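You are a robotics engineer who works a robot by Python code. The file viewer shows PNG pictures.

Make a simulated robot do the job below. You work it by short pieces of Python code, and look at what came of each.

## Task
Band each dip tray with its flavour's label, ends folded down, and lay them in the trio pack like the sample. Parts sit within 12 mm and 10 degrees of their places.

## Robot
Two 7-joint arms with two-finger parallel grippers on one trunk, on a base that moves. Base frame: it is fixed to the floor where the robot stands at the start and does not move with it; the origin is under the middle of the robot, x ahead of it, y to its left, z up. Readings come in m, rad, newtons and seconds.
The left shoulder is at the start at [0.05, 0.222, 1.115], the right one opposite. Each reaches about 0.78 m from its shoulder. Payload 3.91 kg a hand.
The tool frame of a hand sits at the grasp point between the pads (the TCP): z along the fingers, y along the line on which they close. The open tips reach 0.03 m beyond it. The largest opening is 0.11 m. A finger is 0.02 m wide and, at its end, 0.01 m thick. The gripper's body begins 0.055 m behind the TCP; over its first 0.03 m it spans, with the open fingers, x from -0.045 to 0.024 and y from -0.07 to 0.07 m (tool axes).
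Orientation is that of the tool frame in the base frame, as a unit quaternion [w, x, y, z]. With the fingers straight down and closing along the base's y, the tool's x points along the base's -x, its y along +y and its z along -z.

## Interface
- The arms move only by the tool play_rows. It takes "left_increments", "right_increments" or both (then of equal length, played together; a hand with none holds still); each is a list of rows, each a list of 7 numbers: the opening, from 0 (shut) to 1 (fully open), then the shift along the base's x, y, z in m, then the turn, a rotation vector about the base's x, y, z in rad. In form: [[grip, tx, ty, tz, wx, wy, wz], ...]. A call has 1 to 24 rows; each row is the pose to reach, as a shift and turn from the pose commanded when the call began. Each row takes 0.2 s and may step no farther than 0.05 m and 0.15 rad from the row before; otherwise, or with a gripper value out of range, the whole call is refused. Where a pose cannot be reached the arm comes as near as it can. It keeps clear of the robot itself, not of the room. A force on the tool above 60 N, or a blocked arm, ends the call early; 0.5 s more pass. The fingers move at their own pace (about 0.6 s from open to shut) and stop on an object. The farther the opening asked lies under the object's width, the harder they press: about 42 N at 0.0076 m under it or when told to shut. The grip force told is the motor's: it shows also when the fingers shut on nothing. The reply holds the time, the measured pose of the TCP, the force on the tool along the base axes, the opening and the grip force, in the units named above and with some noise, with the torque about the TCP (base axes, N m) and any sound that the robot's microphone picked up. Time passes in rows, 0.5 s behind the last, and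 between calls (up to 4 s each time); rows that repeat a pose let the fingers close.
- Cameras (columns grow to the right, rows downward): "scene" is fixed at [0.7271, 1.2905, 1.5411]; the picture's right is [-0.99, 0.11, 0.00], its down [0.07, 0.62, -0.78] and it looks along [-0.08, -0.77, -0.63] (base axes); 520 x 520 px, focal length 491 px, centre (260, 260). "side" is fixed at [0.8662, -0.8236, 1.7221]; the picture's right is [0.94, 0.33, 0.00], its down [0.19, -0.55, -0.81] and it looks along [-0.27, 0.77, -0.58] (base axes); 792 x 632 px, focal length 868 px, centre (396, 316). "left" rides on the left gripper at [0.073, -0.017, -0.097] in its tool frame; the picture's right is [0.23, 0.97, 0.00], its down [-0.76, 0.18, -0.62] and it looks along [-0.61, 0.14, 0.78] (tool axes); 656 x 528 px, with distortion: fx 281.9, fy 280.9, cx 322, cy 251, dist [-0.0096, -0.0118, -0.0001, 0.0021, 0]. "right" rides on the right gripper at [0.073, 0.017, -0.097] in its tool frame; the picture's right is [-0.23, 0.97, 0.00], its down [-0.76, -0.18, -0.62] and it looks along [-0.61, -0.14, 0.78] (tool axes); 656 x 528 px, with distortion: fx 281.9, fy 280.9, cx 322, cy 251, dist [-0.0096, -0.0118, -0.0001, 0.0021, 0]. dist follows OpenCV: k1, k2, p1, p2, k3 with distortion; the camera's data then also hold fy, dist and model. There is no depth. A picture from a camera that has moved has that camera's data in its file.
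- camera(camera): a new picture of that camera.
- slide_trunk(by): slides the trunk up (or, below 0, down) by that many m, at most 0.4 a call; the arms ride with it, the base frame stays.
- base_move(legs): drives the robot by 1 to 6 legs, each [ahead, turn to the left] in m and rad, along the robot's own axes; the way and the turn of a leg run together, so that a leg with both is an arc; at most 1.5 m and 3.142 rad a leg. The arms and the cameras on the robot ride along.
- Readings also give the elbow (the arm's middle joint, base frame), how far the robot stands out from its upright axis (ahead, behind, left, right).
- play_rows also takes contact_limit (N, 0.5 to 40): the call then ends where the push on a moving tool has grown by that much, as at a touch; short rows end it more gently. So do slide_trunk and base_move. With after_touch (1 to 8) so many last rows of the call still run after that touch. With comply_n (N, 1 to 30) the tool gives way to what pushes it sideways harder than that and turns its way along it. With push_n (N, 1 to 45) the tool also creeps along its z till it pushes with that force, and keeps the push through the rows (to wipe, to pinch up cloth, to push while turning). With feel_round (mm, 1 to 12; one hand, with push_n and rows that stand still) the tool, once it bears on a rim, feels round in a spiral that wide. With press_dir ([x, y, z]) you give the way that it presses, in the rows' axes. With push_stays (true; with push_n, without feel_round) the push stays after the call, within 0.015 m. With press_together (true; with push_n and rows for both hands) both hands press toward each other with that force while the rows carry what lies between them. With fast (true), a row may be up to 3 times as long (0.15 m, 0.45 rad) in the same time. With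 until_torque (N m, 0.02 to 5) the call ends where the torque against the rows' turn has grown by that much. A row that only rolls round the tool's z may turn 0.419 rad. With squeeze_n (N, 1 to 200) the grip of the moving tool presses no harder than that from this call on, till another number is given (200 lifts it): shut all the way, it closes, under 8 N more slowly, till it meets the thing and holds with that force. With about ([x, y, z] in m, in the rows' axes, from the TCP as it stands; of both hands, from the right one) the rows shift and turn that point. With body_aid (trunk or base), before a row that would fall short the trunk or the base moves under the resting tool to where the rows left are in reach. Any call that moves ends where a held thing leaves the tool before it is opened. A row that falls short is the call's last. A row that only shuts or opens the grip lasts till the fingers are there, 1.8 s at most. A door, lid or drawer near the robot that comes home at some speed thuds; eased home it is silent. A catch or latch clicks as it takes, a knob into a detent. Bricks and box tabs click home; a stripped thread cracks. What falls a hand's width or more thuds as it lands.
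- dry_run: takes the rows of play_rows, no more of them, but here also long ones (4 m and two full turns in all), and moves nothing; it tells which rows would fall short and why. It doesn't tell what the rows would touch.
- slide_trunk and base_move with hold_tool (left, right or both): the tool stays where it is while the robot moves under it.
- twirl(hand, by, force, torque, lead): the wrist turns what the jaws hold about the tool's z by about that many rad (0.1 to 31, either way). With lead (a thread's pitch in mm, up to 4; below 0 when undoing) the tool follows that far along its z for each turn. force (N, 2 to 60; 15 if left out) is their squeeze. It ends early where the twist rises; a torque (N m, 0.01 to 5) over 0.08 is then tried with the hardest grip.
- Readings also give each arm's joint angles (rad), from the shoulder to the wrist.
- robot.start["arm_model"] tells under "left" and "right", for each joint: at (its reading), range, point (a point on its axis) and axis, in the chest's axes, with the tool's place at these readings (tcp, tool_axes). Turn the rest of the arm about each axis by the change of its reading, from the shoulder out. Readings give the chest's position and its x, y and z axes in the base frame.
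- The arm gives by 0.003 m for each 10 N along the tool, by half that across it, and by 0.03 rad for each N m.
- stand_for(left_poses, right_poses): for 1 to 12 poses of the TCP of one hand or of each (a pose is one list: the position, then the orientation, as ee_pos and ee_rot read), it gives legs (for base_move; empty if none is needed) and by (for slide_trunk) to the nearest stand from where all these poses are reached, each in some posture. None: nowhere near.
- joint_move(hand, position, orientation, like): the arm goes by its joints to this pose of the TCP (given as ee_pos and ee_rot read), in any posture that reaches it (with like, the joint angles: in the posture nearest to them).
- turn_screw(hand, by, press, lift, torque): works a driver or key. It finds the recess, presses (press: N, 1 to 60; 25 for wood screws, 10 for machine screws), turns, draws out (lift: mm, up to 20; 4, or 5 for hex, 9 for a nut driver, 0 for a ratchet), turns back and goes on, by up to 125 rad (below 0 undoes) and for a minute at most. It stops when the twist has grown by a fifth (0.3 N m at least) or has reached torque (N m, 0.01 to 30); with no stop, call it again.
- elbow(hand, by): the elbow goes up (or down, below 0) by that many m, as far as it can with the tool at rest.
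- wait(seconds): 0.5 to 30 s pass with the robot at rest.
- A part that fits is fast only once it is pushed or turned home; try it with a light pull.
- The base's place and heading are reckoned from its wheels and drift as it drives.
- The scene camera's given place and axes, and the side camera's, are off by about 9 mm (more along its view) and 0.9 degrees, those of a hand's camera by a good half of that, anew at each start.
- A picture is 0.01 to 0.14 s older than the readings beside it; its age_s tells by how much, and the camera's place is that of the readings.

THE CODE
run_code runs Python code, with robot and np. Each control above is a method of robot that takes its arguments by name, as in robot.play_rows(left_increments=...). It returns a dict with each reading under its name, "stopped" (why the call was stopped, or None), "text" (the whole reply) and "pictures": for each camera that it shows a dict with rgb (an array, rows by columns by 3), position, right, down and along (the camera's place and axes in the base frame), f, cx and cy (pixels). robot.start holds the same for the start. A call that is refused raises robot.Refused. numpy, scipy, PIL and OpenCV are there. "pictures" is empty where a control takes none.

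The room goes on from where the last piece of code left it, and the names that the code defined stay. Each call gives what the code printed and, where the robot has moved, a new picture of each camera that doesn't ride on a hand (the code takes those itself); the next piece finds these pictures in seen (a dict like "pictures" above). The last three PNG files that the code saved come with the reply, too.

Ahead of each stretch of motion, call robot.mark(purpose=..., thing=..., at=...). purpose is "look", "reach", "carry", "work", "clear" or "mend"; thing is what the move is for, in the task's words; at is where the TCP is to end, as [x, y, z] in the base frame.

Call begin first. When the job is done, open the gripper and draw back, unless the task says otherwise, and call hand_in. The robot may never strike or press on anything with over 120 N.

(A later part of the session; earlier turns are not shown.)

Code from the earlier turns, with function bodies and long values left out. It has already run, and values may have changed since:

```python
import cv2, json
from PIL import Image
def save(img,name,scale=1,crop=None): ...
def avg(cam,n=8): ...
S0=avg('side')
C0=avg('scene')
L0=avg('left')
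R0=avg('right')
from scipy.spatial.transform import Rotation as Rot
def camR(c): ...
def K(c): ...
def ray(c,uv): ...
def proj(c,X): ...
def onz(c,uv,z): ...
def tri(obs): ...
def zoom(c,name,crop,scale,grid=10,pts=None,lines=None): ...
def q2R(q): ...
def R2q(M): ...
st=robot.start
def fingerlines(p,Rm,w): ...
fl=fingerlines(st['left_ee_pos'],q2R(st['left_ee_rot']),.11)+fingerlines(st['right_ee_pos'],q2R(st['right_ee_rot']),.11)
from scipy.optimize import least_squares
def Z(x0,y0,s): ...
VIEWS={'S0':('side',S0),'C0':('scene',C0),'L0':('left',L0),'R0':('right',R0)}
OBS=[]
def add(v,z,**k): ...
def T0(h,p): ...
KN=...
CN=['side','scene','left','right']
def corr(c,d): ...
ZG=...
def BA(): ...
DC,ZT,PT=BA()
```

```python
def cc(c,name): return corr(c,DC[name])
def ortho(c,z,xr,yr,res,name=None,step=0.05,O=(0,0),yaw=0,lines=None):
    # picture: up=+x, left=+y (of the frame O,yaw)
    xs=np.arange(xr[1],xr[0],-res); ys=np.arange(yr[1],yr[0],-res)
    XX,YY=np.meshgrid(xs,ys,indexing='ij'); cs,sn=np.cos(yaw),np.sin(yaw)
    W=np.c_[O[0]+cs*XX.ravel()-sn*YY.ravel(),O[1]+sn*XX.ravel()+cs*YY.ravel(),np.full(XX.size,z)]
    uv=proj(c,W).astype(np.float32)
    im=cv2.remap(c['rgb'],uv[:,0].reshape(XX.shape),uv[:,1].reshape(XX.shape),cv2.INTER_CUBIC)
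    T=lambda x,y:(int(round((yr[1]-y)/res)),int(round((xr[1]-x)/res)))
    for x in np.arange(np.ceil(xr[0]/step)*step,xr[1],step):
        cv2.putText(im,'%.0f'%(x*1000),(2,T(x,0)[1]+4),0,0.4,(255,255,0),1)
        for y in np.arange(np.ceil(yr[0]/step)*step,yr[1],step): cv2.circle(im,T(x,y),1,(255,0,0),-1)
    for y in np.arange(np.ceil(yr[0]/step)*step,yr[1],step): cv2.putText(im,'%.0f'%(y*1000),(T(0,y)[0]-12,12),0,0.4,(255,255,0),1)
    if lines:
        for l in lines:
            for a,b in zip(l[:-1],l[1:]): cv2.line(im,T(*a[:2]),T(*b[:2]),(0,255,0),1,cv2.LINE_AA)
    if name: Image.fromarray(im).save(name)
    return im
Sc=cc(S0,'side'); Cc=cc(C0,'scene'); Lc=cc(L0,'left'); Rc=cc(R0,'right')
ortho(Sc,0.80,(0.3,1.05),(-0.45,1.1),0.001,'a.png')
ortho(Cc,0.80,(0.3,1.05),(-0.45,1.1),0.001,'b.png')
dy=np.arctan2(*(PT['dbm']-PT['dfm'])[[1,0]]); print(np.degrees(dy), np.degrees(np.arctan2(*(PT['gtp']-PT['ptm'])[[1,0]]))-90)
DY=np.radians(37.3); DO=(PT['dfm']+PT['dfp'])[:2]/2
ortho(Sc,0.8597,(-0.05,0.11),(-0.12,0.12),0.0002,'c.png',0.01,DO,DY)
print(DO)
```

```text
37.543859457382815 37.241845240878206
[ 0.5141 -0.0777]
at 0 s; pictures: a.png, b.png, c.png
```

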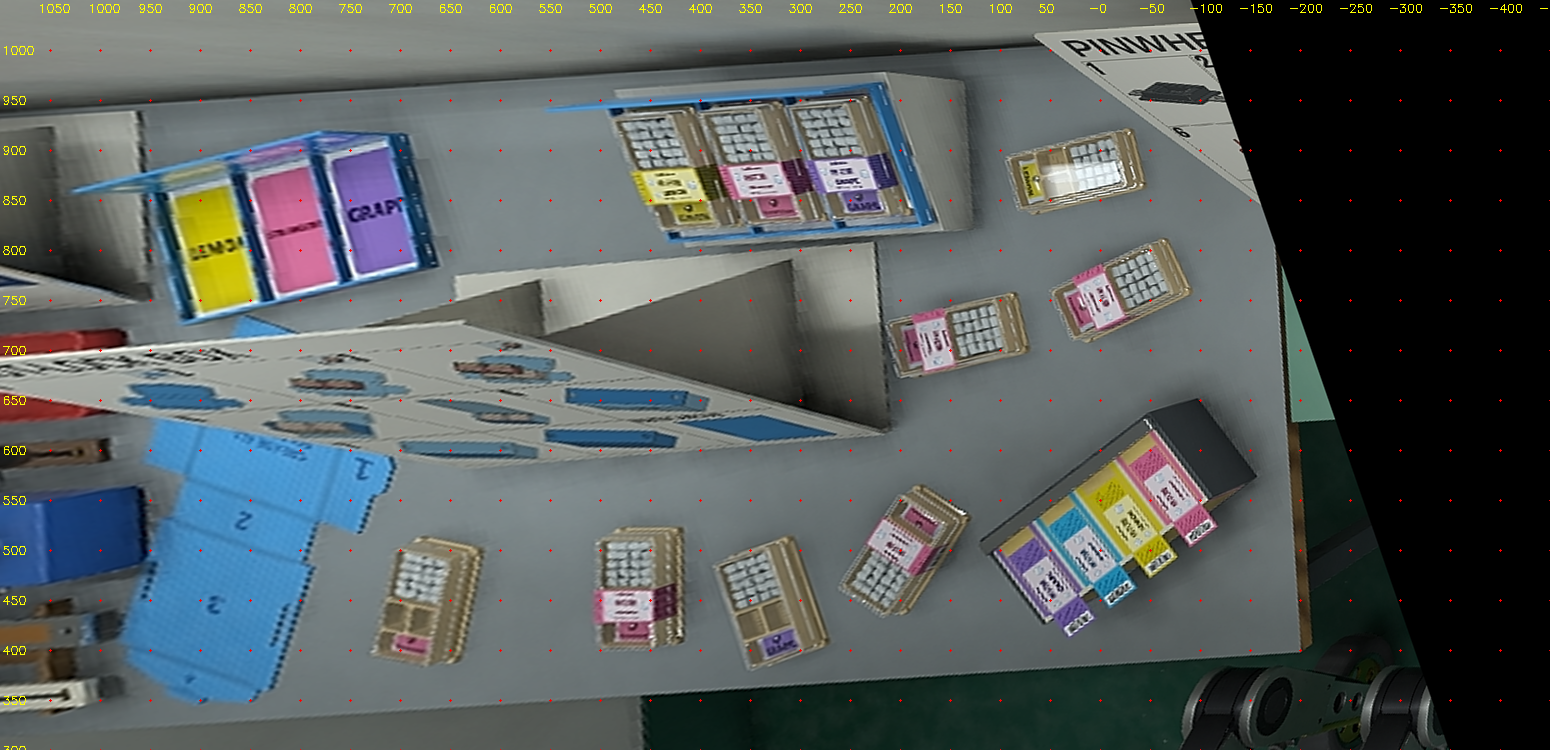

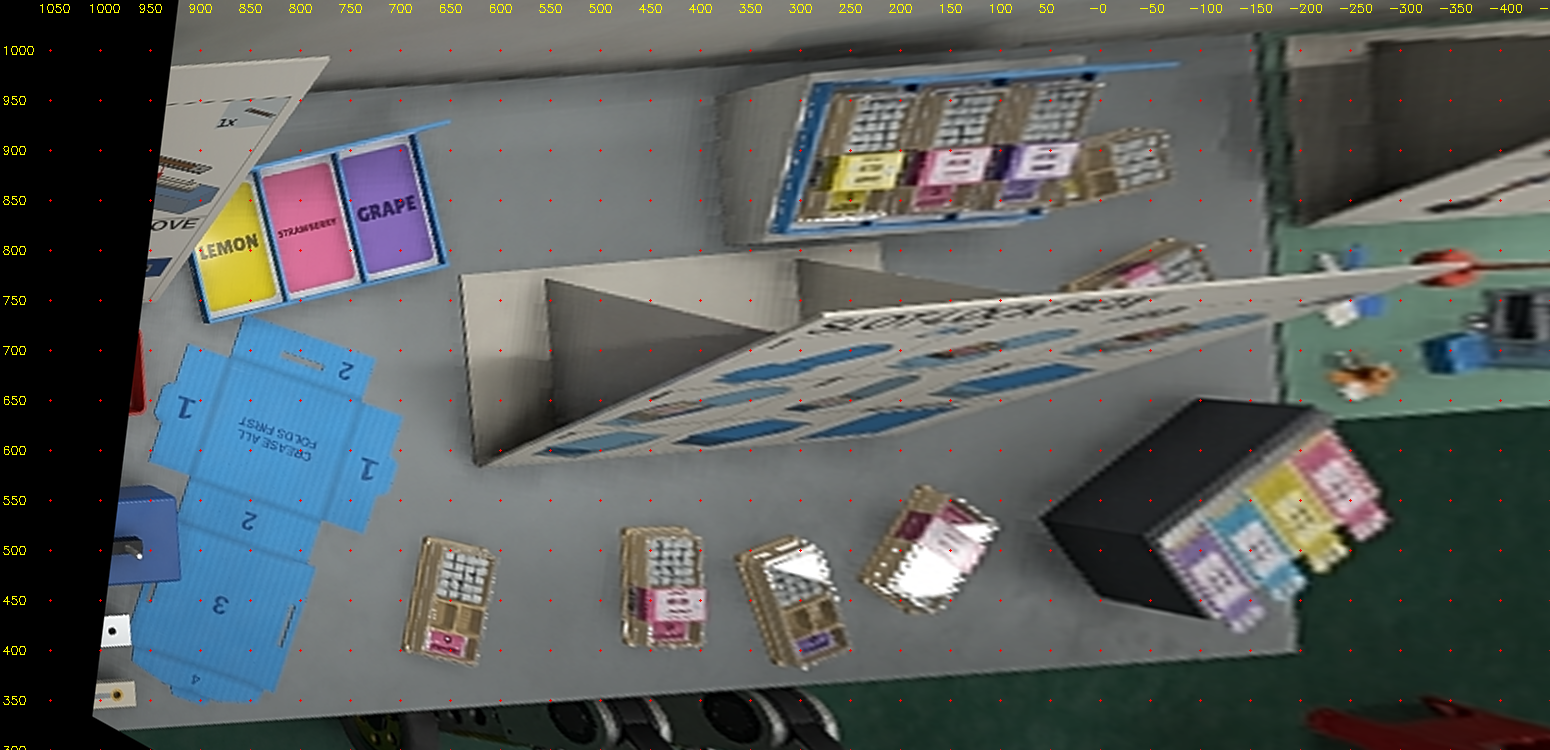

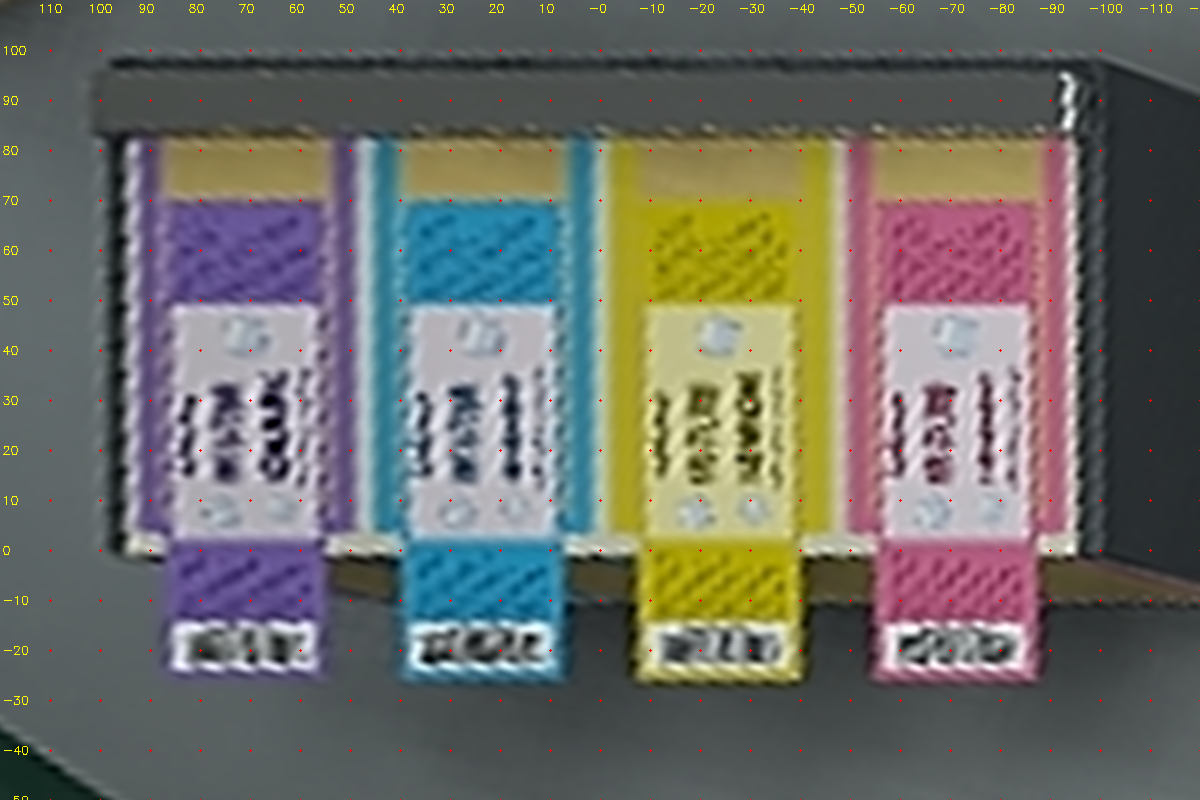

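```python
def gam(c,g=0.55): return (255*(c['rgb']/255.)**g).astype(np.uint8)
zoom(gam(C0),'a.png',(300,0,520,400),3,20)
zoom(gam(S0),'b.png',(0,300,400,632),3,20)
zoom(gam(R0,0.45),'c.png',(0,0,656,400),2,20)
```

```text
at 0 s; pictures: a.png, b.png, c.png
```

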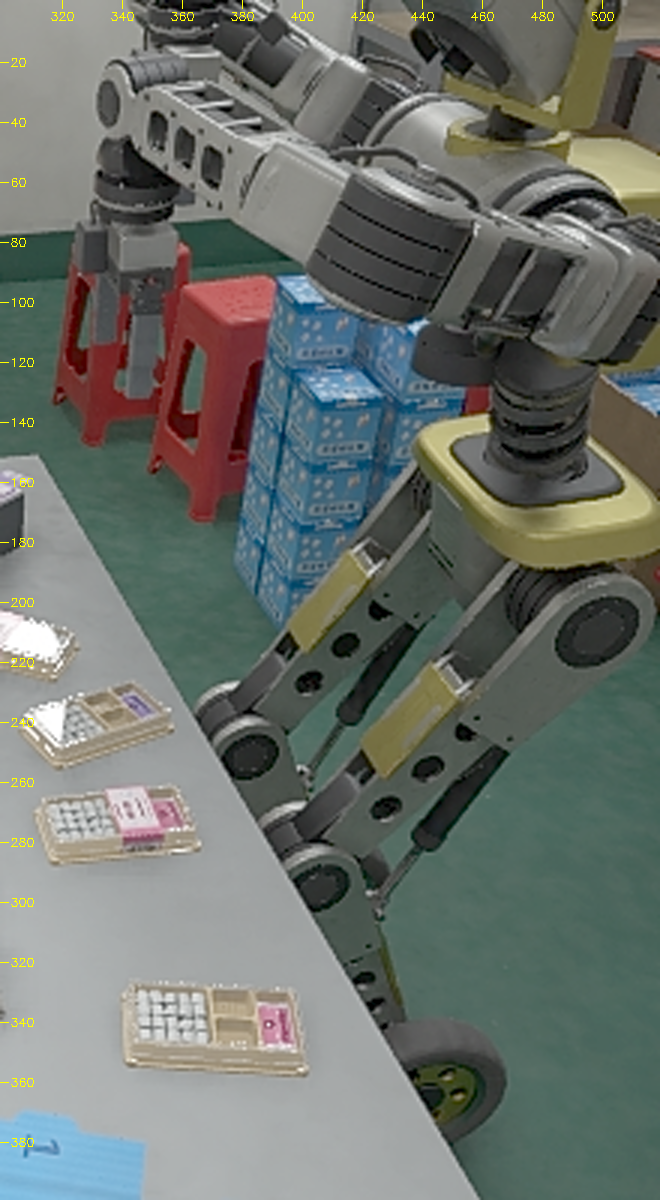

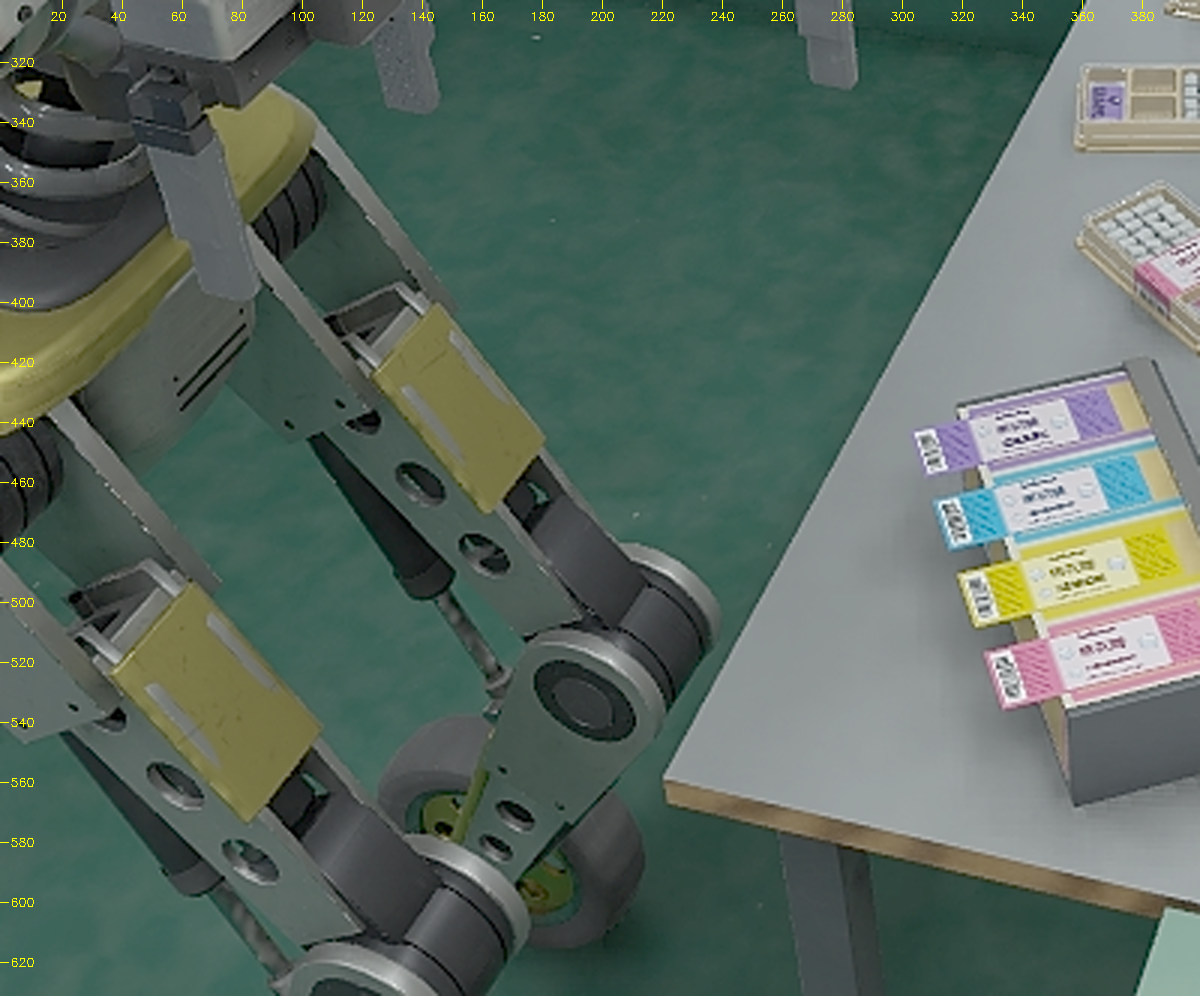

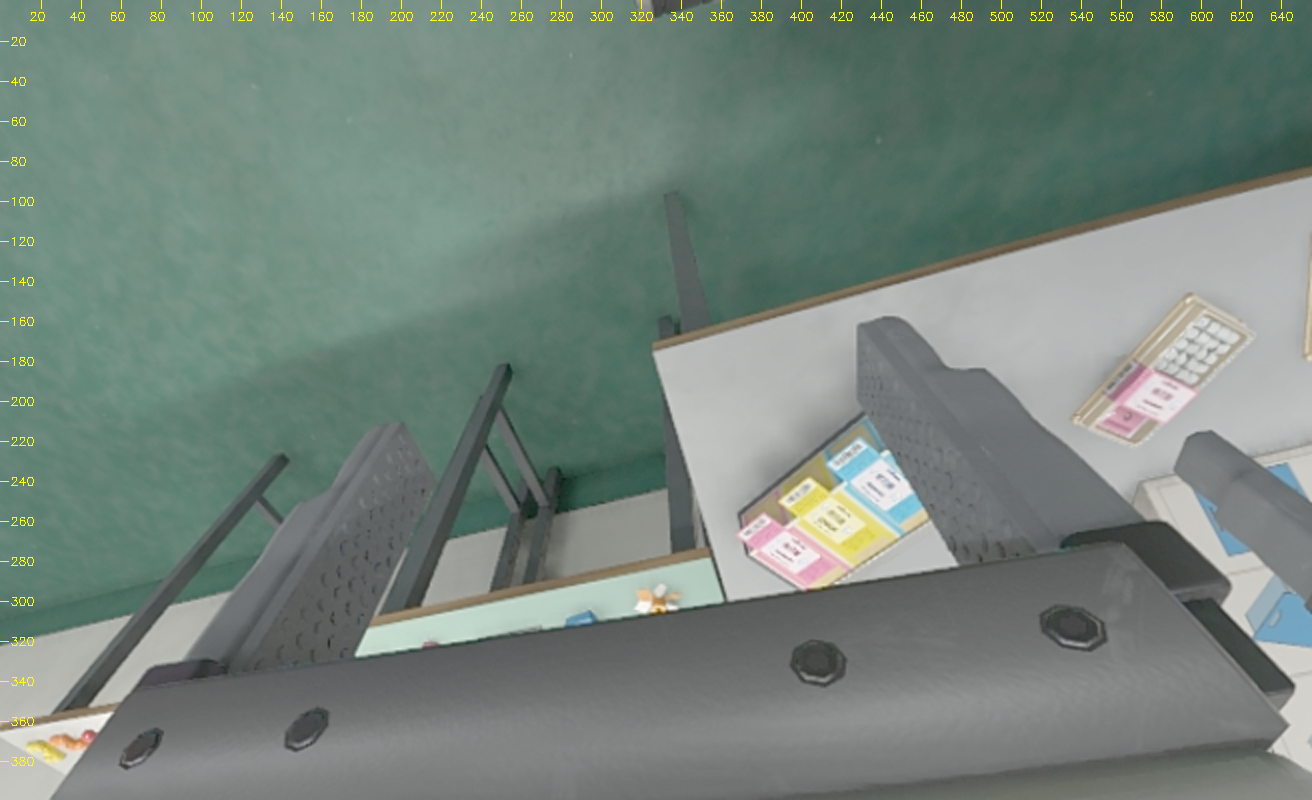

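```python
z=Z(300,0,3)
print('box corner floor',onz(Cc,[z(235,560),z(280,628)],0))
print('stool feet',onz(Cc,[z(200,520),z(152,472),z(90,445),z(55,403)],0))
print('cardboard',onz(Cc,[z(655,585)],0))
for h in (0.55,0.6,0.65,0.7,0.75): print(h,onz(Cc,[z(297,370),z(325,402),z(380,396),z(275,277),z(305,307)],h)[:,:2].ravel())
print('table leg',onz(Rc,[(335,96)],0), 'green legs',onz(Rc,[(332,158),(252,182)],0))
zs=Z(0,300,3)
print('left wheel hub',tri([(Cc,z(435,1095)),(Sc,zs(500,850))]))
print('left knee', onz(Cc,[z(322,885)],0.42), onz(Sc,[zs(585,700)],0.42),'right knee inner',onz(Cc,[z(252,757)],0.42))
for y in (0.15,0.18,0.2):
    d=ray(Cc,z(597,628))[0]; print('hip',Cc['position']+d*(y-Cc['position'][1])/d[1])
    d=ray(Cc,z(322,885))[0]; print('knee',Cc['position']+d*(y-Cc['position'][1])/d[1])
print('pelvis corner',tri([(Cc,z(510,545)),(Sc,zs(305,120))]))
print('wheel floor',onz(Cc,[z(450,1142)],0.01),onz(Sc,[zs(555,950)],0.01))
print('far wall',onz(Sc,[(135,280),(340,315)],0), 'table far corner',onz(Sc,[(468,106)],0.8))
print('card 2',onz(Sc,[(614,201),(704,212)],0.8), tri([(Sc,(710,93)),(Cc,(80,426))]))
print('sealer',onz(Sc,[(500,183),(533,187)],0.8))
print('table edge',onz(Lc,[(298,93),(654,166)],0.8),onz(Cc,[(424,338),(335,190)],0.8))
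ortho(Cc,0.0,(-1.2,1.2),(-2.0,1.0),0.0025,'a.png',0.2)
ortho(Sc,0.0,(-1.2,1.2),(-0.5,2.5),0.0025,'b.png',0.2)
```

```text
box corner floor [[-0.2699 -1.2706  0.    ]
 [-0.2778 -1.0088  0.    ]]
stool feet [[-0.2467 -1.4454  0.    ]
 [-0.2026 -1.6787  0.    ]
 [-0.0947 -1.8335  0.    ]
 [-0.0615 -2.0741  0.    ]]
cardboard [[-1.0627 -1.0614  0.    ]]
0.55 [-0.1971 -0.9427 -0.1992 -0.8161 -0.2927 -0.8253 -0.299  -1.3635 -0.3034 -1.2095]
0.6 [-0.1501 -0.8301 -0.1521 -0.7099 -0.2409 -0.7186 -0.2469 -1.2296 -0.251  -1.0834]
0.65 [-0.1031 -0.7175 -0.105  -0.6036 -0.1891 -0.612  -0.1947 -1.0957 -0.1987 -0.9573]
0.7 [-0.0562 -0.6049 -0.0579 -0.4974 -0.1373 -0.5053 -0.1426 -0.9618 -0.1464 -0.8312]
0.75 [-0.0092 -0.4922 -0.0109 -0.3912 -0.0855 -0.3986 -0.0905 -0.8279 -0.094  -0.7051]
table leg [[ 0.4327 -0.1587  0.    ]] green legs [[ 0.6673 -0.2182  0.    ]
 [ 0.6937 -0.5991  0.    ]]
left wheel hub (array([-0.0584,  0.1815,  0.0846]), [array([-1.8,  0.8]), array([-2.7, -1.7])])
left knee [[0.1222 0.1346 0.42  ]] [[0.128  0.0926 0.42  ]] right knee inner [[ 0.1271 -0.1021  0.42  ]]
hip [-0.0915  0.15    0.7494]
knee [0.1303 0.15   0.435 ]
hip [-0.0697  0.18    0.7703]
knee [0.1462 0.18   0.4641]
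hip [-0.0552  0.2     0.7842]
knee [0.1568 0.2    0.4836]
pelvis corner (array([0.0028, 0.1183, 0.8325]), [array([ 0.5, -0.4]), array([0.8, 0.8])])
wheel floor [[-0.0959  0.1966  0.01  ]] [[-0.0035  0.1588  0.01  ]]
far wall [[-0.9079  1.342   0.    ]
 [-0.122   1.3782  0.    ]] table far corner [[0.2966 1.3746 0.8   ]]
card 2 [[0.7482 0.9518 0.8   ]
 [0.9389 0.9627 0.8   ]] (array([0.9002, 0.9572, 1.0648]), [array([-0.,  0.]), array([-0.,  0.])])
sealer [[0.4886 0.9569 0.8   ]
 [0.5646 0.9612 0.8   ]]
table edge [[0.3817 0.055  0.8   ]
 [0.3515 0.5245 0.8   ]] [[0.3397 0.6539 0.8   ]
 [0.3814 0.0625 0.8   ]]
at 0 s; pictures: a.png, b.png
```

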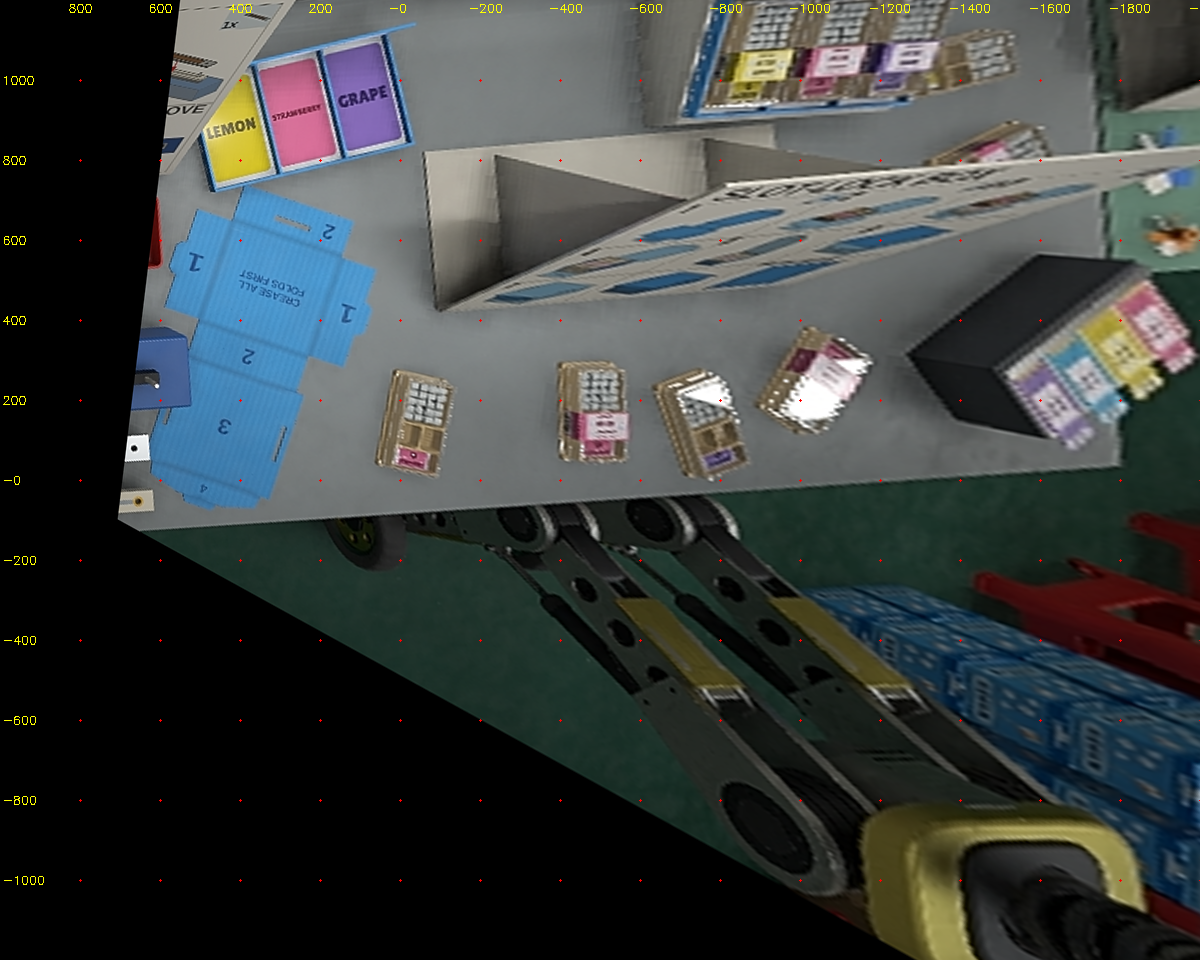

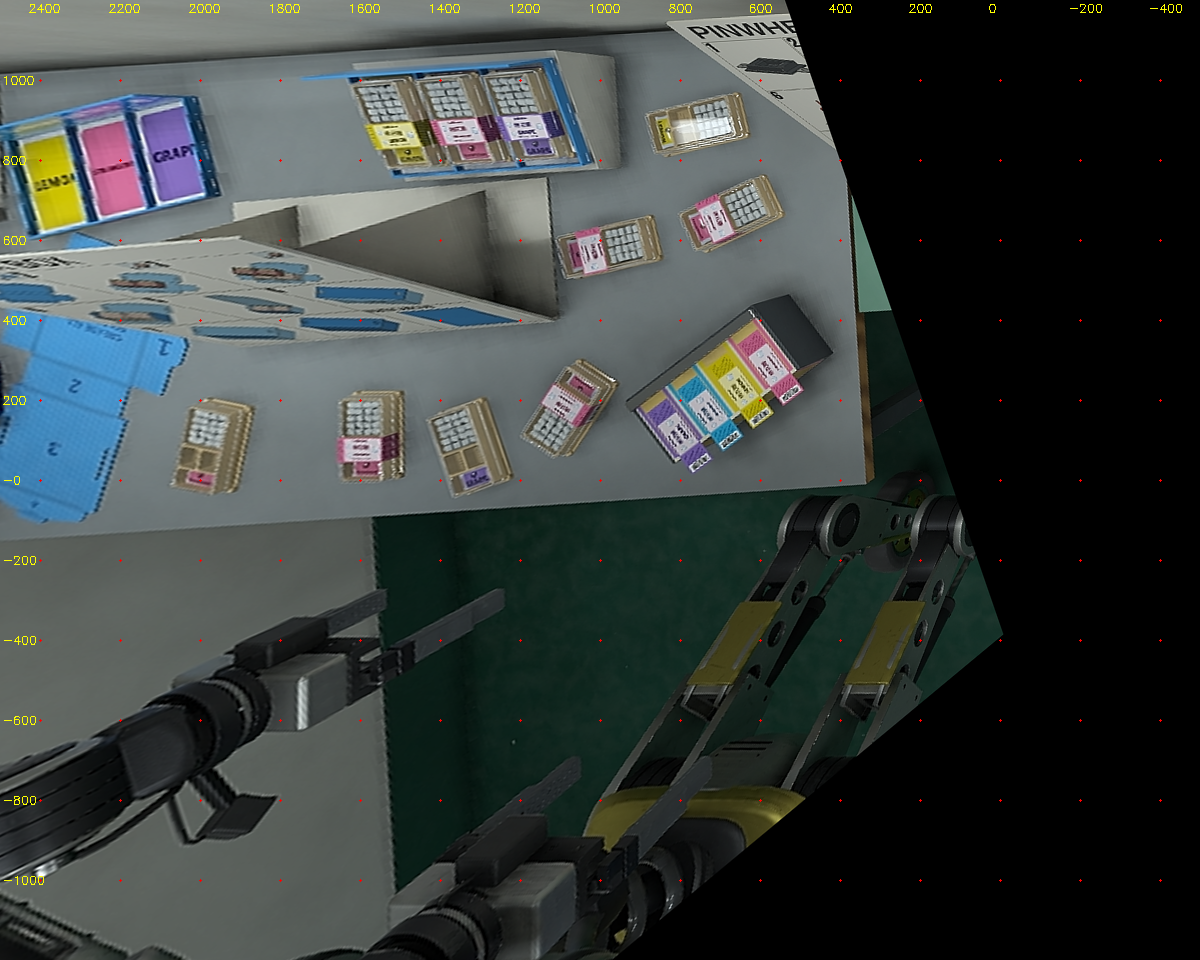

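```python
Rz=lambda a:Rot.from_rotvec([0,0,a]).as_matrix()
rad=np.radians
RD=np.diag([-1.,1,-1])
def down(yaw): return Rz(yaw)@RD      # camera toward the sachet end of a tray with this yaw
def horiz(yaw,pitch,ydown=True):
    zt=np.array([np.cos(yaw)*np.cos(pitch),np.sin(yaw)*np.cos(pitch),-np.sin(pitch)])
    xt=np.array([np.sin(yaw),-np.cos(yaw),0])*(1 if ydown else -1)
    return np.stack([xt,np.cross(zt,xt),zt],1)
AM=st['arm_model']
def fk(h,q):
    m=AM[h]; Rm=np.eye(3); t=np.zeros(3); pts=[]
    for i in range(7):
        p=np.array(m['point'][i]); a=np.array(m['axis'][i]); a=a/np.linalg.norm(a)
        pts.append(Rm@p+t)
        Ri=Rot.from_rotvec(a*(q[i]-m['at'][i])).as_matrix()
        t=t+Rm@(p-Ri@p); Rm=Rm@Ri
    return Rm@np.array(m['tcp'])+t, Rm@np.array(m['tool_axes']).T, np.array(pts)
def ik(h,p,Rm,q0,w=0.002):
    lo,hi=np.array(AM[h]['range']).T
    def f(q):
        a,b,_=fk(h,q); return np.r_[(a-p)*5,Rot.from_matrix(b@Rm.T).as_rotvec(),w*(q-q0)]
    s=least_squares(f,np.clip(q0,lo+1e-3,hi-1e-3),bounds=(lo,hi)); return s.x,np.abs(s.fun[:6]).max()
HD=rad(93.8)
rail=lambda y:np.array([0.158-0.066*y,y,0])
def torob(p,Rm,y): return Rz(-HD)@(np.array(p)-rail(y)),Rz(-HD)@Rm
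def dry(h,poses):
    p0=np.array(st[h+'_ee_pos']); R0_=q2R(st[h+'_ee_rot'])
    rows=[[0.5,*map(float,p-p0),*map(float,Rot.from_matrix(Rm@R0_.T).as_rotvec())] for p,Rm in poses]
    r=robot.dry_run(**{h+'_increments':rows}); print(r['text'])
    q=np.array(st[h+'_joint angles'])
    for p,Rm in poses:
        q,e=ik(h,p-np.array([0,0,1.115]),Rm,q); print('   ',q.round(2),round(e,3),'elbow',fk(h,q)[2][3].round(2))
for yd in (True,False):
    Rp=horiz(DY,rad(10),yd); Ra=horiz(DY,rad(2),yd)
    ps=[torob(np.array([0.5477,-0.141,0.86])-0.07*Rp[:,2],Rp,-0.46),torob(np.array([0.5477,-0.141,0.86])-0.03*Rp[:,2],Rp,-0.46),
        torob(np.array([0.462,-0.027,0.86])-0.03*Rp[:,2],Rp,-0.46),torob(np.array([0.4245,0.07,0.821])-0.03*Ra[:,2],Ra,-0.46)]
    print(yd); dry('left',ps)
print('right')
dry('right',[torob((0.7,0.1,1.0),down(rad(0)),0),torob((0.877,0.023,0.95),down(rad(-76)),0),torob((0.877,0.023,0.835),down(rad(-76)),0),torob((0.7,-0.2,1.0),down(rad(20)),-0.46),torob((0.451,0.09,0.835),down(rad(127)),-0.46),torob((0.7,0.9,1.0),down(rad(50)),0.78),torob((0.827,0.714,0.84),down(rad(13.4)),0.78),torob((0.79,0.87,0.84),down(rad(13.4)),0.78)])
```

```text
True
left hand would fall short: row 1, 2, 3, 4 (row 1: joint 5 at its end (1 is at the shoulder); short by 0.121 m and 0.384 rad; another posture of the arm reaches the last pose; with body_aid the robot looks for a place from which the rows are in reach)
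    [-0.24 -0.4  -0.98  1.53 -2.86  0.29 -2.25] 0.102 elbow [-0.    0.09 -0.26]
    [ 0.01 -0.4  -1.03  1.37 -2.86  0.24 -2.02] 0.164 elbow [ 0.06  0.09 -0.27]
    [ 0.15 -0.4  -0.79  1.4  -2.86  0.43 -2.01] 0.016 elbow [ 0.11  0.09 -0.26]
    [ 0.48 -0.3  -0.79  0.98 -1.57  0.16 -3.  ] 0.029 elbow [ 0.19  0.12 -0.24]
False
left hand would fall short: row 1, 2, 3, 4 (row 1: joint 2, 5 at its end (1 is at the shoulder); short by 0.121 m and 0.698 rad; another posture of the arm reaches the last pose; with body_aid the robot looks for a place from which the rows are in reach)
    [ 1.49 -0.4  -1.95  1.67 -2.86  0.94 -3.  ] 0.246 elbow [ 0.32  0.09 -0.03]
    [ 1.47 -0.4  -1.95  1.55 -2.86  0.79 -3.  ] 0.274 elbow [ 0.31  0.09 -0.03]
    [ 1.63 -0.4  -2.13  1.41 -2.86  0.74 -2.84] 0.26 elbow [0.32 0.09 0.01]
    [ 1.44 -0.33 -2.14  0.97 -2.86  0.31 -3.  ] 0.356 elbow [ 0.32  0.11 -0.05]
right
right hand would fall short: row 1, 2, 3, 4, 5, 6, 7 (row 1: joint 6 at its end (1 is at the shoulder); short by 0.295 m and 1.1 rad; another posture of the arm reaches the last pose; with body_aid the robot looks for a place from which the rows are in reach)
    [ 1.81  2.47 -1.32  2.07 -1.55  2.01 -1.93] 0.0 elbow [-0.17 -0.42 -0.05]
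    [ 1.79  2.3  -1.43  1.22 -1.82  1.8  -1.3 ] 0.0 elbow [-0.13 -0.46 -0.04]
    [ 1.99  2.35 -1.76  1.17 -1.89  1.57 -1.33] 0.0 elbow [-0.13 -0.45 -0.08]
    [ 2.01  1.97 -1.59  1.96 -1.58  1.99 -1.87] 0.0 elbow [-0.04 -0.5  -0.04]
    [ 1.62  0.78 -1.95  1.41 -1.57  1.22 -3.  ] 0.08 elbow [ 0.27 -0.42  0.  ]
    [ 1.56  2.38 -1.32  1.84 -1.5   1.8  -2.9 ] 0.0 elbow [-0.15 -0.44  0.01]
    [ 1.66  2.43 -1.83  1.13 -1.57  1.34 -3.  ] 0.03 elbow [-0.16 -0.43 -0.02]
    [ 1.67  2.27 -1.85  1.4  -1.6   1.36 -2.59] 0.0 elbow [-0.12 -0.46 -0.02]
at 0 s; pictures: scene, side
```

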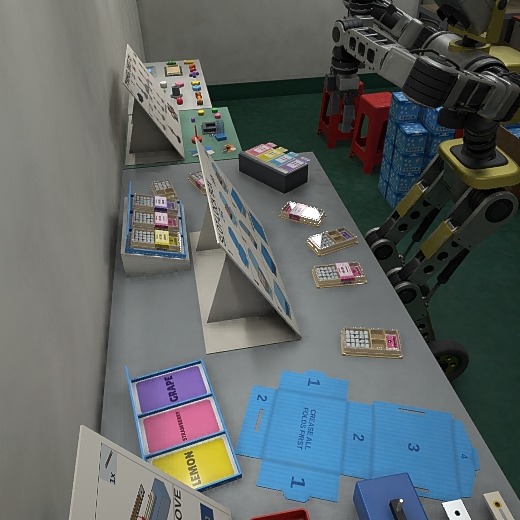

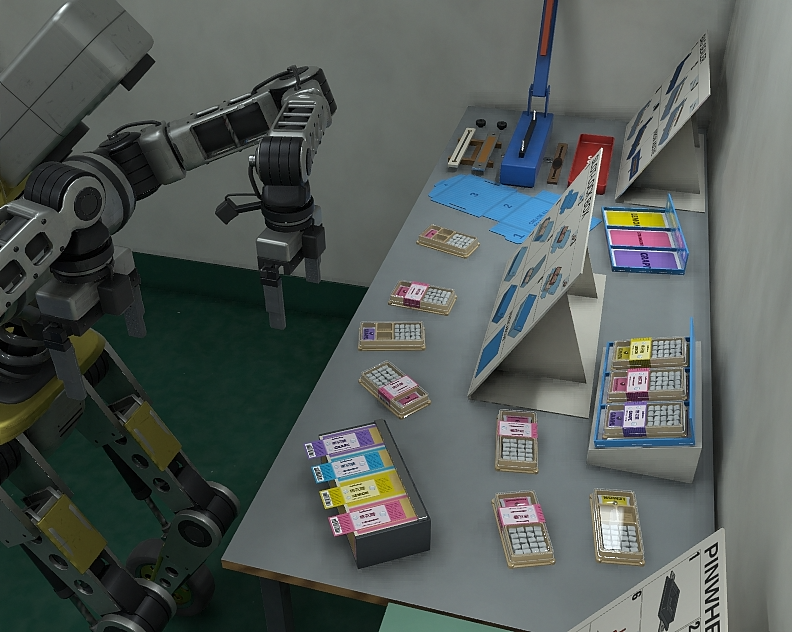

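```python
zs=Z(345,270,8); zl=Z(320,140,4); zc=Z(265,190,7)
B2c=np.mean([PT[k] for k in('b2mm','b2mp','b2sm','b2sp')],0); v=PT['b2mm']+PT['b2mp']-PT['b2sm']-PT['b2sp']; B2y=np.arctan2(v[1],v[0])
for nm,o in {'sm':[(Sc,zs(468,224)),(Lc,zl(933,287)),(Cc,zc(585,504))],'mm':[(Sc,zs(603,246)),(Lc,zl(874,364)),(Cc,zc(490,510))],
             'sp':[(Sc,zs(538,90)),(Lc,zl(1074,319)),(Cc,zc(630,612))],'mp':[(Sc,zs(674,112)),(Lc,zl(1008,396)),(Cc,zc(528,618))]}.items():
    X,e=tri(o); print(nm,Rz(-B2y)@(X-B2c*[1,1,0]),e)
Gc=np.mean([PT[k] for k in('Gmm','Gmp','Gsm','Gsp')],0); v=PT['Gmm']+PT['Gmp']-PT['Gsm']-PT['Gsp']; Gy=np.arctan2(v[1],v[0]); print(Gc,np.degrees(Gy))
ims=[ortho(c,0.8205,(-0.08,0.08),(-0.05,0.05),0.00025,None,0.01,B2c,B2y) for c in (Sc,Lc,Cc)]
ims2=[ortho(c,0.8205,(-0.08,0.08),(-0.05,0.05),0.00025,None,0.01,Gc,Gy) for c in (Sc,Lc,Cc)]
Image.fromarray(np.vstack([np.hstack(ims),np.hstack(ims2)])).save('a.png')
for yd in (False,True):
    Rp=horiz(DY,rad(10),yd); Ra=horiz(rad(20),rad(2),yd)
    ps=[(np.array([0.462,-0.027,0.86])-0.09*Rp[:,2],Rp),(np.array([0.462,-0.027,0.86])-0.03*Rp[:,2],Rp),(np.array([0.5477,-0.141,0.86])-0.03*Rp[:,2],Rp),(np.array([0.408,0.074,0.821])-0.03*Ra[:,2],Ra),(np.array([0.408,0.074,0.821])-0.09*Ra[:,2],Ra)]
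    print(yd); dry('right',ps)
dry('left',[(np.array([.438,.314,.9]),down(Gy)),(np.array([.438,.314,.835]),down(Gy)),(np.array([.439,.086,.9]),down(rad(110))),(np.array([.439,.086,.835]),down(rad(110)))])
```

```text
sm [-0.0285 -0.0288  0.8196] [array([-0.3,  0.3]), array([ 1. , -0.1]), array([-0.5,  0. ])]
mm [ 0.0037 -0.029   0.8207] [array([-0.4,  0.1]), array([0.4, 0. ]), array([-0.4,  0.1])]
sp [-0.0283  0.0281  0.8206] [array([0.2, 0.2]), array([ 0.4, -0.1]), array([ 0. , -0.1])]
mp [0.0051 0.0275 0.8218] [array([ 0.2, -0. ]), array([-0.1, -0.1]), array([ 0.1, -0. ])]
[0.4504 0.3179 0.8026] 19.90112168346538
False
right hand would fall short: row 1, 4, 5 (row 1: joint 4 at its end (1 is at the shoulder); short by 0.154 m and 0.873 rad; the last pose is in reach with the trunk moved by -0.15 m; with body_aid the robot looks for a place from which the rows are in reach)
    [-0.29  0.31 -0.28  2.27 -2.5   0.54 -1.98] 0.0 elbow [-0.01 -0.31 -0.28]
    [-0.12  0.18 -0.35  2.09 -2.57  0.57 -1.99] 0.0 elbow [ 0.03 -0.27 -0.29]
    [ 0.11  0.41 -0.18  1.81 -1.95  0.58 -2.32] 0.0 elbow [ 0.1  -0.34 -0.27]
    [-0.47 -0.33 -0.51  1.82 -2.41 -0.03 -2.8 ] 0.0 elbow [-0.06 -0.12 -0.26]
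    [-0.63 -0.19 -0.59  1.96 -2.4  -0.12 -2.78] 0.0 elbow [-0.11 -0.16 -0.24]
True
right hand would fall short: row 1, 2, 3, 4, 5 (row 1: joint 4 at its end (1 is at the shoulder); short by 0.199 m and 1.71 rad; the last pose is in reach with the trunk moved by -0.05 m; with body_aid the robot looks for a place from which the rows are in reach)
    [ 1.79  0.73 -2.17  2.39 -2.86  0.93 -3.  ] 0.413 elbow [ 0.28 -0.41  0.04]
    [ 1.71  0.59 -2.13  2.17 -2.86  0.86 -3.  ] 0.393 elbow [ 0.31 -0.37  0.03]
    [ 1.84  0.82 -2.31  1.87 -2.86  0.3  -3.  ] 0.457 elbow [ 0.26 -0.43  0.04]
    [ 1.61 -0.4  -2.55  1.89 -2.86  1.8  -2.07] 0.141 elbow [ 0.32 -0.1  -0.01]
    [ 1.54 -0.4  -2.54  2.05 -2.86  2.   -2.06] 0.154 elbow [ 0.32 -0.1  -0.03]
every row is in reach
    [ 1.7   1.09 -1.82  1.78 -1.54  1.43 -2.12] 0.0 elbow [0.2  0.48 0.01]
    [ 1.57  1.06 -1.87  1.74 -1.62  1.28 -2.11] 0.0 elbow [ 0.21  0.47 -0.01]
    [ 1.69  0.49 -1.81  1.72 -1.49  1.38 -0.01] 0.0 elbow [0.32 0.34 0.03]
    [ 1.58  0.46 -1.88  1.67 -1.6   1.27 -0.  ] 0.0 elbow [ 0.33  0.34 -0.  ]
at 0 s; pictures: scene, side, a.png
```

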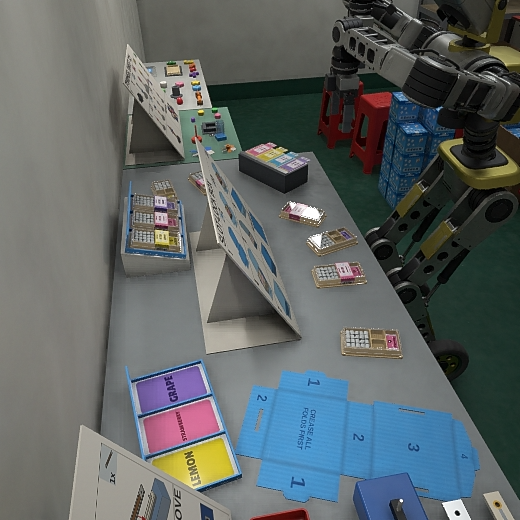

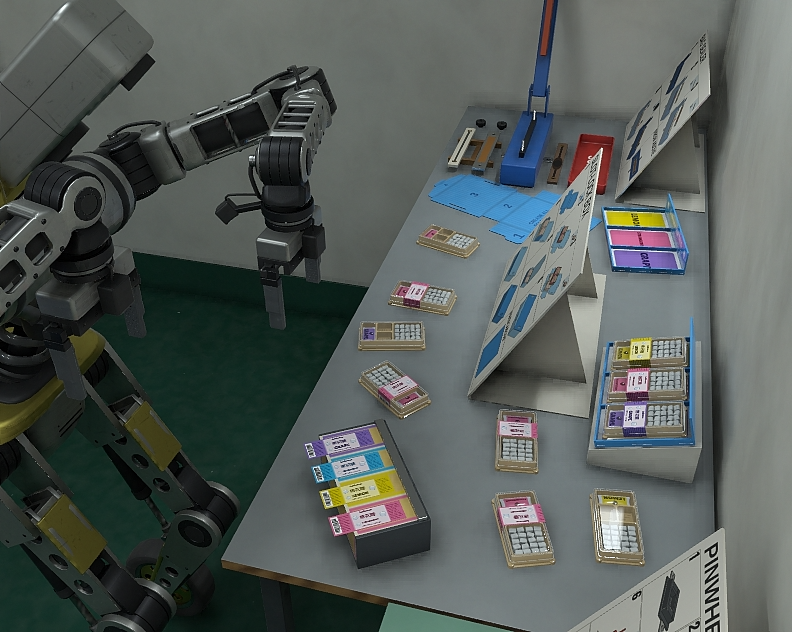

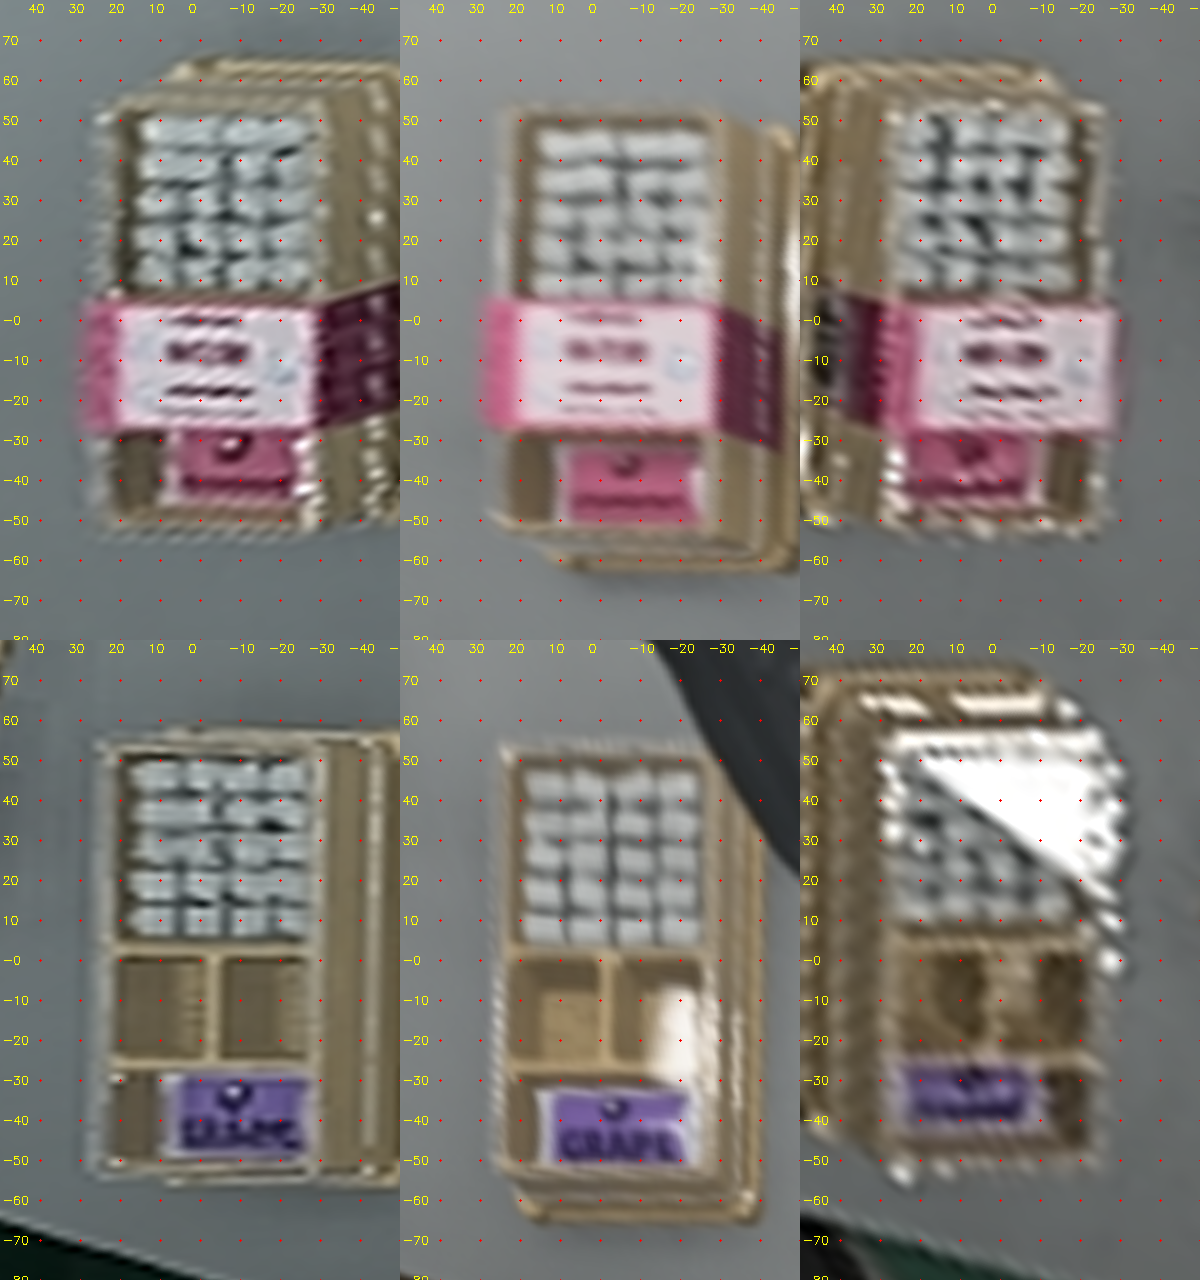

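```python
def swivel(h,p,Rm,psis=(10,30,50,70,90)):
    sg=1 if h=='left' else -1
    S=np.array([0.05,sg*0.2222,0]); W=p-np.array([0,0,1.115])-0.19*Rm[:,2]
    d=np.linalg.norm(W-S); u=(W-S)/d; a,b=0.298,0.289
    l=(a*a-b*b+d*d)/(2*d); r=np.sqrt(max(a*a-l*l,0))
    e1=np.array([0,0,-1.])-u*(-u[2]); e1/=np.linalg.norm(e1); e2=np.cross(u,e1)*sg
    out=[]
    for ps in psis:
        E=S+u*l+r*(np.cos(rad(ps))*e1+np.sin(rad(ps))*e2)
        def f(q):
            A,B,P_=fk(h,q); return np.r_[(A-p+[0,0,1.115])*10,Rot.from_matrix(B@Rm.T).as_rotvec(),(P_[3]-E)*0.5]
        best=min((least_squares(f,np.r_[0.5,0.3,-0.6,1.7,w]) for w in ([0,.5,0],[-1.5,.5,-2])),key=lambda s:s.cost)
        q=(best.x+np.pi)%(2*np.pi)-np.pi
        if q[5]<0: q[4]+=np.pi;q[5]*=-1;q[6]+=np.pi; q=(q+np.pi)%(2*np.pi)-np.pi
        q2=(np.array([q[4]+np.pi,-q[5],q[6]+np.pi])+np.pi)%(2*np.pi)-np.pi
        print('   psi',ps,'E',E.round(2),q.round(2),q2.round(2))
for yd in (False,):
    Rp=horiz(DY,rad(10),yd); Ra=horiz(rad(4),rad(2),yd); Rb=horiz(DY,rad(2),yd)
    for nm,(p,Rm) in {'pre':(np.array([0.462,-0.027,0.86])-0.08*Rp[:,2],Rp),'grape':(np.array([0.462,-0.027,0.86])-0.03*Rp[:,2],Rp),'pink':(np.array([0.5477,-0.141,0.86])-0.03*Rp[:,2],Rp),
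        'corner':(np.array([0.403,-0.152,0.821])-0.03*Ra[:,2],Ra),'leftst':(np.array([0.4245,0.07,0.821])-0.03*Rb[:,2],Rb)}.items():
        print(yd,nm); swivel('right',p,Rm)
```

```text
False pre
   psi 10 E [-0.01 -0.28 -0.29] [-0.28  0.2  -0.25  2.24 -2.45  0.6  -2.11] [ 0.69 -0.6   1.03]
   psi 30 E [ 0.02 -0.36 -0.26] [-0.17  0.5  -0.45  2.24 -2.79  0.44 -1.55] [ 0.35 -0.44  1.59]
   psi 50 E [ 0.07 -0.42 -0.23] [ 0.04  0.75 -0.73  2.24  2.91  0.42 -0.77] [-0.23 -0.42  2.38]
   psi 70 E [ 0.14 -0.45 -0.17] [ 0.42  0.93 -1.18  2.24  2.5   0.56 -0.14] [-0.64 -0.56  3.  ]
   psi 90 E [ 0.2  -0.46 -0.11] [ 0.96  0.96 -1.78  2.24  2.34  0.77  0.25] [-0.8  -0.77 -2.9 ]
False grape
   psi 10 E [ 0.03 -0.27 -0.29] [-0.12  0.18 -0.35  2.09 -2.57  0.56 -1.98] [ 0.57 -0.56  1.16]
   psi 30 E [ 0.07 -0.34 -0.27] [ 0.03  0.45 -0.58  2.09 -2.93  0.44 -1.39] [ 0.21 -0.44  1.75]
   psi 50 E [ 0.12 -0.39 -0.23] [ 0.26  0.67 -0.89  2.09  2.87  0.45 -0.66] [-0.28 -0.45  2.48]
   psi 70 E [ 0.18 -0.42 -0.18] [ 0.62  0.8  -1.32  2.09  2.54  0.58 -0.1 ] [-0.6  -0.58  3.04]
   psi 90 E [ 0.24 -0.42 -0.11] [ 1.05  0.8  -1.82  2.09  2.41  0.78  0.28] [-0.73 -0.78 -2.86]
False pink
   psi 10 E [ 0.1  -0.27 -0.29] [ 0.09  0.15  0.04  1.81 -2.02  0.82 -2.48] [ 1.12 -0.82  0.66]
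   psi 30 E [ 0.1  -0.34 -0.27] [ 0.11  0.42 -0.19  1.81 -1.95  0.56 -2.31] [ 1.2  -0.56  0.83]
   psi 50 E [ 0.12 -0.4  -0.23] [ 0.21  0.67 -0.46  1.81 -1.96  0.31 -2.06] [ 1.18 -0.31  1.08]
   psi 70 E [ 0.15 -0.44 -0.17] [ 0.44  0.89 -0.85  1.81 -2.84  0.08 -0.96] [ 0.3  -0.08  2.19]
   psi 90 E [ 0.19 -0.46 -0.11] [ 0.86  1.01 -1.41  1.81  1.99  0.26  0.72] [-1.15 -0.26 -2.42]
False corner
   psi 10 E [-0.06 -0.31 -0.26] [-0.47  0.34 -0.44  2.12  1.68  0.47 -0.02] [-1.46 -0.47  3.12]
   psi 30 E [-0.01 -0.38 -0.25] [-0.29  0.6  -0.7   2.12  1.78  0.78  0.06] [-1.36 -0.78 -3.08]
   psi 50 E [ 0.06 -0.42 -0.22] [ 0.01  0.79 -1.08  2.12  1.88  1.08  0.16] [-1.26 -1.08 -2.98]
   psi 70 E [ 0.14 -0.44 -0.19] [ 0.44  0.86 -1.57  2.12  2.    1.37  0.28] [-1.14 -1.37 -2.86]
   psi 90 E [ 0.21 -0.42 -0.15] [ 0.87  0.79 -2.07  2.12  2.16  1.64  0.43] [-0.98 -1.64 -2.71]
False leftst
   psi 10 E [ 0.05 -0.27 -0.29] [-0.05  0.21 -0.79  1.85  2.36  0.21 -0.68] [-0.78 -0.21  2.47]
   psi 30 E [ 0.11 -0.32 -0.28] [ 0.18  0.38 -1.07  1.85  2.06  0.44 -0.15] [-1.08 -0.44  2.99]
   psi 50 E [ 0.18 -0.34 -0.24] [ 0.47  0.47 -1.41  1.85  2.06  0.7   0.1 ] [-1.09 -0.7  -3.04]
   psi 70 E [ 0.24 -0.34 -0.2 ] [ 0.77  0.47 -1.76  1.85  2.13  0.94  0.29] [-1.01 -0.94 -2.85]
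   psi 90 E [ 0.29 -0.31 -0.15] [ 1.06  0.37 -2.09  1.85  2.24  1.17  0.48] [-0.9  -1.17 -2.67]
at 0 s; pictures: none, as the robot has not moved
```

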